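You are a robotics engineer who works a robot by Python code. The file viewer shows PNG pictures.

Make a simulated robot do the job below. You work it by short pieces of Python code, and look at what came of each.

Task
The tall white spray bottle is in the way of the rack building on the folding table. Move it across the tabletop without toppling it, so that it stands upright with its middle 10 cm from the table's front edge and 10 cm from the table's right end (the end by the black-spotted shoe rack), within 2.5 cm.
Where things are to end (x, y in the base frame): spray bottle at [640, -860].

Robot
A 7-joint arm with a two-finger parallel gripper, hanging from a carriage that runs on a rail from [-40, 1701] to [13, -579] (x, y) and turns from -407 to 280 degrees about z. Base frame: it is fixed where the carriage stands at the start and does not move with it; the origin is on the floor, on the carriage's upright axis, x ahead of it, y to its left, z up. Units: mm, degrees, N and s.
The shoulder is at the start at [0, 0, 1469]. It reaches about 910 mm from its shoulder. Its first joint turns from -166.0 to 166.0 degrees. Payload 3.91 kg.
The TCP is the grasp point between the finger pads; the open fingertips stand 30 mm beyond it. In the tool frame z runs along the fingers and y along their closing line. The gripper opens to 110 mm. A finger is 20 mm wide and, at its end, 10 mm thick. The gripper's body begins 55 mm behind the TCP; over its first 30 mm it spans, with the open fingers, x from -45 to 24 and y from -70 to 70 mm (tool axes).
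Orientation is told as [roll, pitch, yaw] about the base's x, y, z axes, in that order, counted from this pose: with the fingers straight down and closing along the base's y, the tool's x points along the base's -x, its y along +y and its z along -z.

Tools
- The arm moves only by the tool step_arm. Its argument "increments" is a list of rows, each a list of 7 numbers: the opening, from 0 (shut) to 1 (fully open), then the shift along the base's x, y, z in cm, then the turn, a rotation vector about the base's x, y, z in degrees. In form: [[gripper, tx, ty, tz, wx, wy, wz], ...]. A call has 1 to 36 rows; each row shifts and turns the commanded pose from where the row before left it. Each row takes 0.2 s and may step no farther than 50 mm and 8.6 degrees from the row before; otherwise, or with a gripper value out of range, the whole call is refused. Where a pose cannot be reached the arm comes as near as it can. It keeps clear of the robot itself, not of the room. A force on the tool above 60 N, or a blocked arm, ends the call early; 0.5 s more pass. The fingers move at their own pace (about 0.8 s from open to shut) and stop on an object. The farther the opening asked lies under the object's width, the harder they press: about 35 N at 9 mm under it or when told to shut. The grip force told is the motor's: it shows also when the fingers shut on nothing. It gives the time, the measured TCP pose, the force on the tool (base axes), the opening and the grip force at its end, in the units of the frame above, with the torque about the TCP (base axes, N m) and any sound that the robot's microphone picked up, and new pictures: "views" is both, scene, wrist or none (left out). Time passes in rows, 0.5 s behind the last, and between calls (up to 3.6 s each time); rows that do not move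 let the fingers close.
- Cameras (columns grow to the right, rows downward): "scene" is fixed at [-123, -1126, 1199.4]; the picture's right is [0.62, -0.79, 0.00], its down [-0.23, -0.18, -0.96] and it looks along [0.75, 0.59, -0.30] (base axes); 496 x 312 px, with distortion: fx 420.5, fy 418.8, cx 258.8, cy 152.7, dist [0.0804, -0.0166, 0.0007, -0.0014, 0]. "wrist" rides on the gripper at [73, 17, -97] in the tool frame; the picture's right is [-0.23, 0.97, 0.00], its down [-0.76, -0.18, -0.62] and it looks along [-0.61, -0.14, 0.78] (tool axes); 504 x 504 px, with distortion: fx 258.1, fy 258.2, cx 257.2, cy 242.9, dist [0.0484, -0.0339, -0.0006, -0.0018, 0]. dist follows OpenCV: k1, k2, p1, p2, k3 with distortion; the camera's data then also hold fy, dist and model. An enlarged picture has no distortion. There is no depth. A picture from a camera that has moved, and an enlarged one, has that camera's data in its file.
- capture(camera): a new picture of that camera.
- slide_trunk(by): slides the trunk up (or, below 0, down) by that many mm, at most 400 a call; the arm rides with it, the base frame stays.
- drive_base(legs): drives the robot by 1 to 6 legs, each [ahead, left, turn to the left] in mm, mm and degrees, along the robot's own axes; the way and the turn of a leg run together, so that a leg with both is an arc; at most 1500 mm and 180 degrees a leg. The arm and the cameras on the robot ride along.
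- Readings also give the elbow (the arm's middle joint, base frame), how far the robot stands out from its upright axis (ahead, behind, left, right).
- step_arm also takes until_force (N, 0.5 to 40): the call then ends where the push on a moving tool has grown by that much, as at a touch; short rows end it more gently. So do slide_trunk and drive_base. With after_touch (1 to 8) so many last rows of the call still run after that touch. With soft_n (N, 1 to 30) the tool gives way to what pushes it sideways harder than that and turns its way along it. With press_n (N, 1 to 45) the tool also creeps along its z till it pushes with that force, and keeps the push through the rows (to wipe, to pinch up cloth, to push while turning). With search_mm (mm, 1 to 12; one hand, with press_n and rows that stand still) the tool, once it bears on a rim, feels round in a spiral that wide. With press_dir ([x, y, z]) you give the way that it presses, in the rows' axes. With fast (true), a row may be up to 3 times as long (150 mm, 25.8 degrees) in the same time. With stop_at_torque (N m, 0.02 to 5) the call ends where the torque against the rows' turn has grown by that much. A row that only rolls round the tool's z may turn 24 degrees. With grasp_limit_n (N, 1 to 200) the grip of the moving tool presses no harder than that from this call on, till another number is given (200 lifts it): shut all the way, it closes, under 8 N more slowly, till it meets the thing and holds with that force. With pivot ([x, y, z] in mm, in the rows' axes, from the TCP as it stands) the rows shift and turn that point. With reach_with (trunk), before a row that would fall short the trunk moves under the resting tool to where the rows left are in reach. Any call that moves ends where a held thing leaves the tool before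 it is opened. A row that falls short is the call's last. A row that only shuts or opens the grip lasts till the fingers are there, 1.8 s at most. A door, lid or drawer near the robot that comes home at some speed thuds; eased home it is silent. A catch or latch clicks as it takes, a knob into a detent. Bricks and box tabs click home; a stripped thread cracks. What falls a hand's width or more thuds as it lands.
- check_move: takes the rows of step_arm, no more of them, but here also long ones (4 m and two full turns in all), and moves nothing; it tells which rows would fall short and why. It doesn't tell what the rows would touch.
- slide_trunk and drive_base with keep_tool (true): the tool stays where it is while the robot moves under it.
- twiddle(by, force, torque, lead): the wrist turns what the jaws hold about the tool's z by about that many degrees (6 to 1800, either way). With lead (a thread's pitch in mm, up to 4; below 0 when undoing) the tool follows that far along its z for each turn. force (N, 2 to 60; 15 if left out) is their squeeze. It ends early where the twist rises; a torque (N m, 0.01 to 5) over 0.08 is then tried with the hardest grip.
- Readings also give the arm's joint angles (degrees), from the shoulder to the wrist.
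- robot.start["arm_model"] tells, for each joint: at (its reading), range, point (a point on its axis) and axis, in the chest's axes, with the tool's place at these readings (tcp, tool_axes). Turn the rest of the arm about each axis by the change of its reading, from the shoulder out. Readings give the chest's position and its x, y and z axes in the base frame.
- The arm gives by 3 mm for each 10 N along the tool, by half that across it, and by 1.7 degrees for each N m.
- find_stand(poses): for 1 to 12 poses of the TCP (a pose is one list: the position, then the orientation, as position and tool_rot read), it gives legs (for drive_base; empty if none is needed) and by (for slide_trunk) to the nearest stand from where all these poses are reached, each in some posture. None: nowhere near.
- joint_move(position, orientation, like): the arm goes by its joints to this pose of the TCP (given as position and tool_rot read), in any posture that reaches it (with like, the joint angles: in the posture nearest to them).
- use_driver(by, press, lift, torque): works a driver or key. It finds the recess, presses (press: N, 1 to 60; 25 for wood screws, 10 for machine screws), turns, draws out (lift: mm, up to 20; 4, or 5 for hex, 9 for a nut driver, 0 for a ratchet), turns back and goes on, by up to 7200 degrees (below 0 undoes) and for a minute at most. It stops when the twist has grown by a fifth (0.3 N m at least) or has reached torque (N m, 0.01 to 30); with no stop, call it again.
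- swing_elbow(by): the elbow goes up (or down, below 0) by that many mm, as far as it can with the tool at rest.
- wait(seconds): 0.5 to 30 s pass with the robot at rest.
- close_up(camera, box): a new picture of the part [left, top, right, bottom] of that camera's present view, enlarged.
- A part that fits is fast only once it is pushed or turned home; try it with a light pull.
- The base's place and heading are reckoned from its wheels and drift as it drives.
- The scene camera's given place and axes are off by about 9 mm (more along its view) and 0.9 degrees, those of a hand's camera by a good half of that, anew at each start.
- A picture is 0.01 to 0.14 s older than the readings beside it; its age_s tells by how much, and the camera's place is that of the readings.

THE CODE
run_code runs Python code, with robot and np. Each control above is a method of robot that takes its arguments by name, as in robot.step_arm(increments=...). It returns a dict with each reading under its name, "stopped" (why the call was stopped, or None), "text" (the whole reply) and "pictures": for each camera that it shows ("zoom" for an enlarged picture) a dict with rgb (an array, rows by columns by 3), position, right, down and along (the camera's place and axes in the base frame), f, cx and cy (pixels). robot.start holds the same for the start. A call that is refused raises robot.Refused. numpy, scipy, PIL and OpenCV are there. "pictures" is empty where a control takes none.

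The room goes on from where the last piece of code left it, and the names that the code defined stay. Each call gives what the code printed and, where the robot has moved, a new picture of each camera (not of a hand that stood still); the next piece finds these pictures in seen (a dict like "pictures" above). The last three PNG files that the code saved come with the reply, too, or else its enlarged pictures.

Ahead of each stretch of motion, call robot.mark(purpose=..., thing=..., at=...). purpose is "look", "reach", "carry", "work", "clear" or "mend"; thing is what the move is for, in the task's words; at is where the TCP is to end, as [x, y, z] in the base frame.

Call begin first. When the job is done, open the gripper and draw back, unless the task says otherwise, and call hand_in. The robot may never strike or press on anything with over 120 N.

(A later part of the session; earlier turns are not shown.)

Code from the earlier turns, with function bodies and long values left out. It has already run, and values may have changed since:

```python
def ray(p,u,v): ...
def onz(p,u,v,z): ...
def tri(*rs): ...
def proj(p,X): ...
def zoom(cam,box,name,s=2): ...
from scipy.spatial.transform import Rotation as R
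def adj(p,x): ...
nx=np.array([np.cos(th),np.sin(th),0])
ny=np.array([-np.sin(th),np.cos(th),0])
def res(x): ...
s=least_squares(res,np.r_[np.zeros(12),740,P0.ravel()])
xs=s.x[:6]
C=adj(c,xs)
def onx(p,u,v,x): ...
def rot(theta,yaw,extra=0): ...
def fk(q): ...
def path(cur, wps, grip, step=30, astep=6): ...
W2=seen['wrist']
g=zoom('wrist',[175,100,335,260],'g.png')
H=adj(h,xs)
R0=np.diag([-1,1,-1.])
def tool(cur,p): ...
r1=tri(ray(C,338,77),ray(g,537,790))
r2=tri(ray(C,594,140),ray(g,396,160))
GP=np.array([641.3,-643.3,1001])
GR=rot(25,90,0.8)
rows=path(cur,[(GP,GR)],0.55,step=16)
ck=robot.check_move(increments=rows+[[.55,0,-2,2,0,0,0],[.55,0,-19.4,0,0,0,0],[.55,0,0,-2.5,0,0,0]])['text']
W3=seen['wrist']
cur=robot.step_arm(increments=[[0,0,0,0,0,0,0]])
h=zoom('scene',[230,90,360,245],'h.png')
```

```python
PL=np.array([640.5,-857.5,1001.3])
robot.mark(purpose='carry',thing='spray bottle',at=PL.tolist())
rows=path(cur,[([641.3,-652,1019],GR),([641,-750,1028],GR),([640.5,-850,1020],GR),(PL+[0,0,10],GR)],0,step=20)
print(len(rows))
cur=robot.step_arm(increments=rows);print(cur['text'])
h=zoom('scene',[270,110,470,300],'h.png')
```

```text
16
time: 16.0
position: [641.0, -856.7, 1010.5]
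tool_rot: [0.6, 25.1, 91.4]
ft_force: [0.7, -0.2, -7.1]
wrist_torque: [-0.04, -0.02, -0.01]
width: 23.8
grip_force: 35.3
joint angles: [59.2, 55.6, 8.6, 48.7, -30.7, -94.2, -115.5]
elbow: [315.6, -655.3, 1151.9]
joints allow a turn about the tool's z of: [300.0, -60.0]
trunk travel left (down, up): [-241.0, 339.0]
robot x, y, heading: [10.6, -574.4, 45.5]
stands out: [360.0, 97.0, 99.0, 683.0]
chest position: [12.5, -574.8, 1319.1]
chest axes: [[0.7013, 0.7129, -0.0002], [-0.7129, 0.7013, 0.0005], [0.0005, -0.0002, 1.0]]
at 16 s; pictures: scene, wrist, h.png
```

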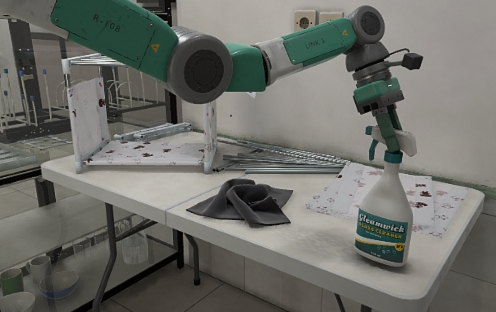

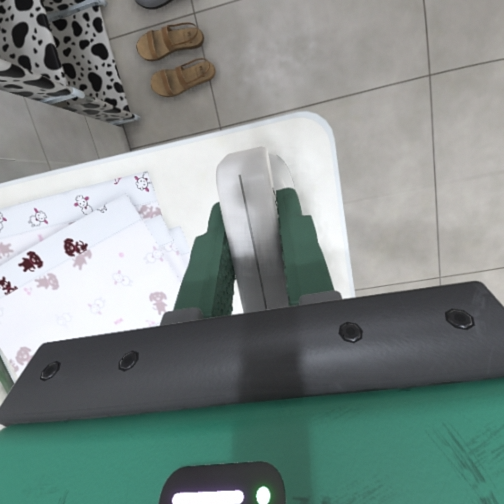

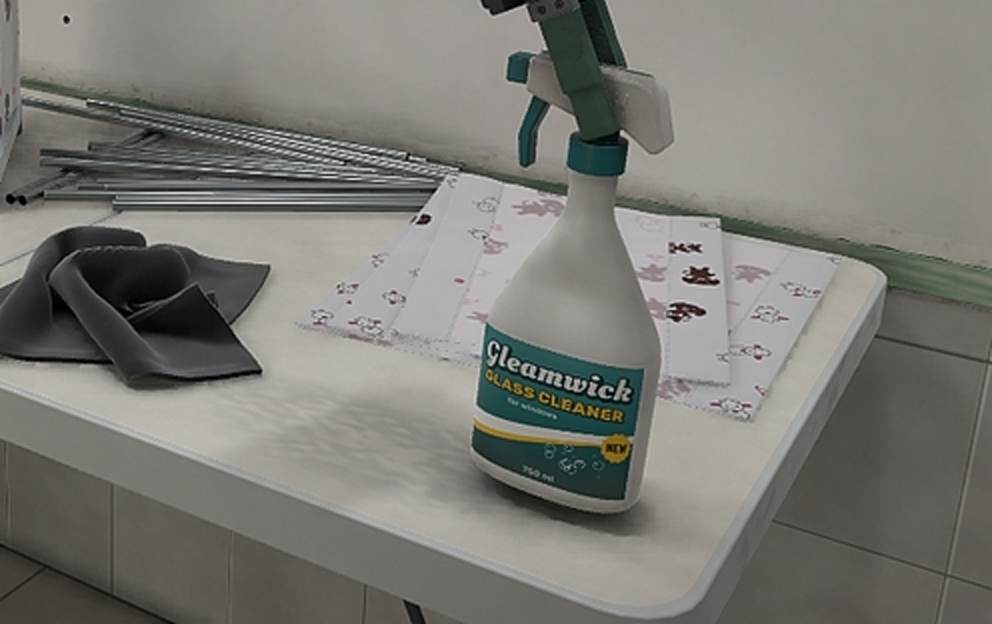

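```python
W4=seen['wrist']
print('front',onz(W4,338,160,739),onz(W4,354,290,739),'end',onz(W4,130,151,739),onz(W4,280,115,739))
robot.mark(purpose='carry',thing='spray bottle',at=PL.tolist())
cur=robot.step_arm(increments=[[0,0,0,dz,0,0,0] for dz in(-.3,-.3,-.2,-.15,-.1,-.1)],until_force=7);print(cur['text'])
h=zoom('scene',[270,110,470,300],'h.png')
```

```text
front [ 541.9 -892.8  739. ] [ 539.4 -693.5  739. ] end [ 836.4 -961.9  739. ] [ 611.9 -966.   739. ]
time: 17.4
position: [641.1, -857.0, 1000.8]
tool_rot: [0.6, 25.1, 91.4]
ft_force: [-0.2, 0.0, -2.7]
wrist_torque: [-0.05, 0.02, 0.01]
width: 23.8
grip_force: 34.8
joint angles: [59.3, 55.4, 8.6, 47.5, -30.7, -92.9, -114.8]
elbow: [317.6, -657.9, 1149.1]
joints allow a turn about the tool's z of: [290.0, -60.0]
trunk travel left (down, up): [-241.0, 339.0]
robot x, y, heading: [10.6, -574.4, 45.5]
stands out: [361.0, 97.0, 99.0, 684.0]
chest position: [12.6, -574.8, 1319.1]
chest axes: [[0.7013, 0.7129, -0.0001], [-0.7129, 0.7013, 0.0004], [0.0004, -0.0002, 1.0]]
at 17 s; pictures: scene, wrist, h.png
```

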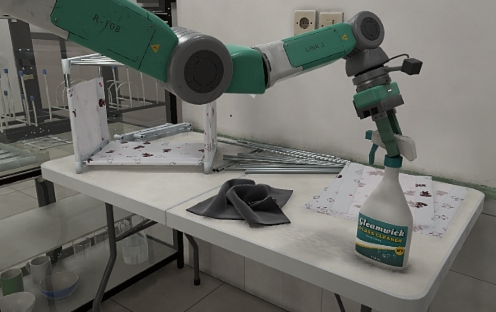

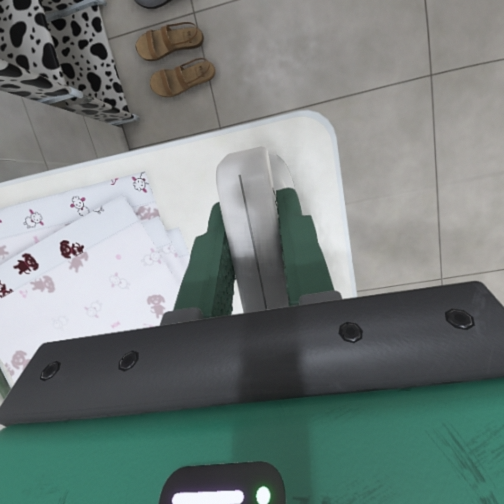

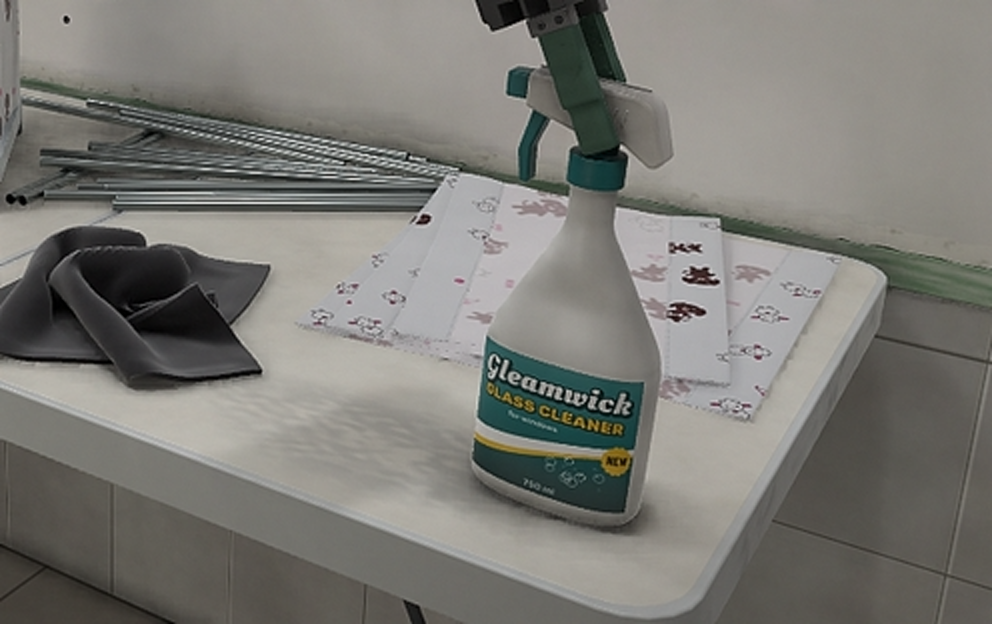

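```python
END=[590,-790,1110]
rows=[[.3,0,0,-.08,0,0,0],[.4,0,0,0,0,0,0],[.6,0,0,0,0,0,0]]+path(cur,[([640,-828,1064],GR),(END,GR)],1,step=22)
ck=robot.check_move(increments=rows)['text'];print(ck)
if 'every row' in ck:
    robot.mark(purpose='clear',thing='spray bottle',at=END)
    cur=robot.step_arm(increments=rows);print(cur['text'])
    h=zoom('scene',[270,110,470,300],'h.png')
```

```text
every row is in reach
time: 21.9
position: [591.1, -788.8, 1108.9]
tool_rot: [-0.3, 24.9, 90.8]
ft_force: [-0.2, -0.4, -0.1]
wrist_torque: [0.0, 0.03, 0.01]
width: 109.7
grip_force: 0.0
joint angles: [50.7, 49.5, 11.8, 78.4, -36.8, -114.8, -123.9]
elbow: [304.5, -610.4, 1117.9]
joints allow a turn about the tool's z of: [310.0, -40.0]
trunk travel left (down, up): [-242.0, 338.0]
robot x, y, heading: [10.6, -574.4, 45.5]
stands out: [368.0, 100.0, 100.0, 623.0]
chest position: [12.9, -575.1, 1319.5]
chest axes: [[0.7013, 0.7129, -0.0001], [-0.7129, 0.7013, -0.0001], [0.0, 0.0001, 1.0]]
at 22 s; pictures: scene, wrist, h.png
```

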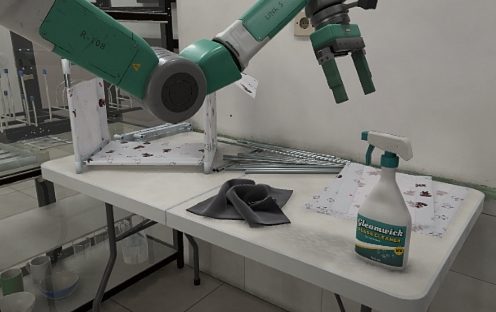

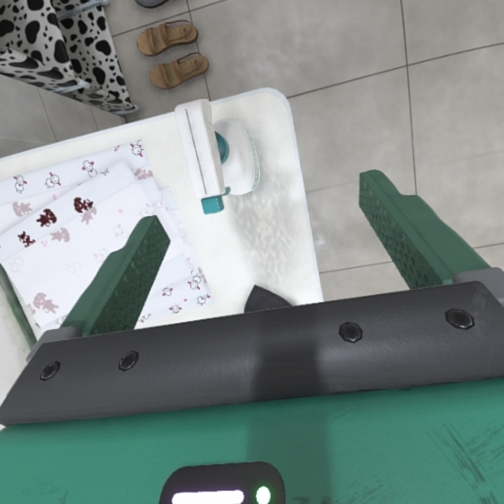

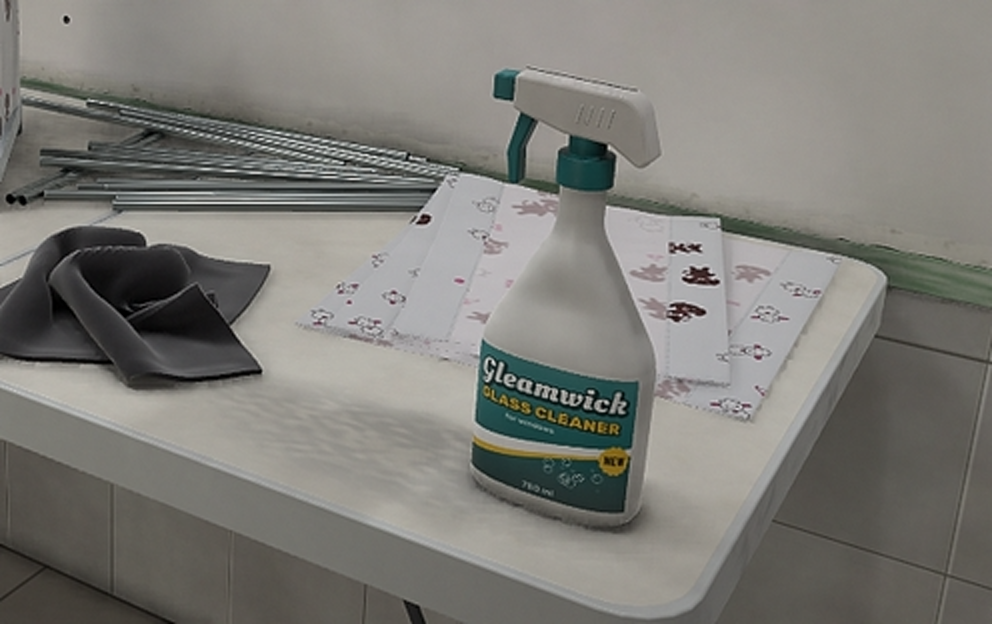

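```python
W5=seen['wrist'];H=adj(h,xs)
p1=tri(ray(H,527,67),ray(W5,206,195));p2=tri(ray(H,638,89),ray(W5,186,109));print(p1,p2)
ctr=p1[0]+(p2[0]-p1[0])*(37/67);print('axis',ctr)
fr=onz(W5,297,150,739);en=onz(W5,230,96,739);print(fr,en,'from front',(ctr-fr)@nx,'from end',(ctr-en)@ny)
```

```text
(array([ 641.1, -814.4, 1009.6]), [np.float64(0.05490158927035386), np.float64(0.05490158927027609)]) (array([ 640.9, -881.2, 1007.5]), [np.float64(0.5843977903430294), np.float64(0.584397790343053)])
axis [ 641.  -851.3 1008.4]
[ 544.5 -857.4  739. ] [ 642.4 -965.5  739. ] from front 96.52722420649083 from end 114.15240383346799
at 22 s; pictures: none, as the robot has not moved
```

Request:
hand_in()

```text
Handed in.
```

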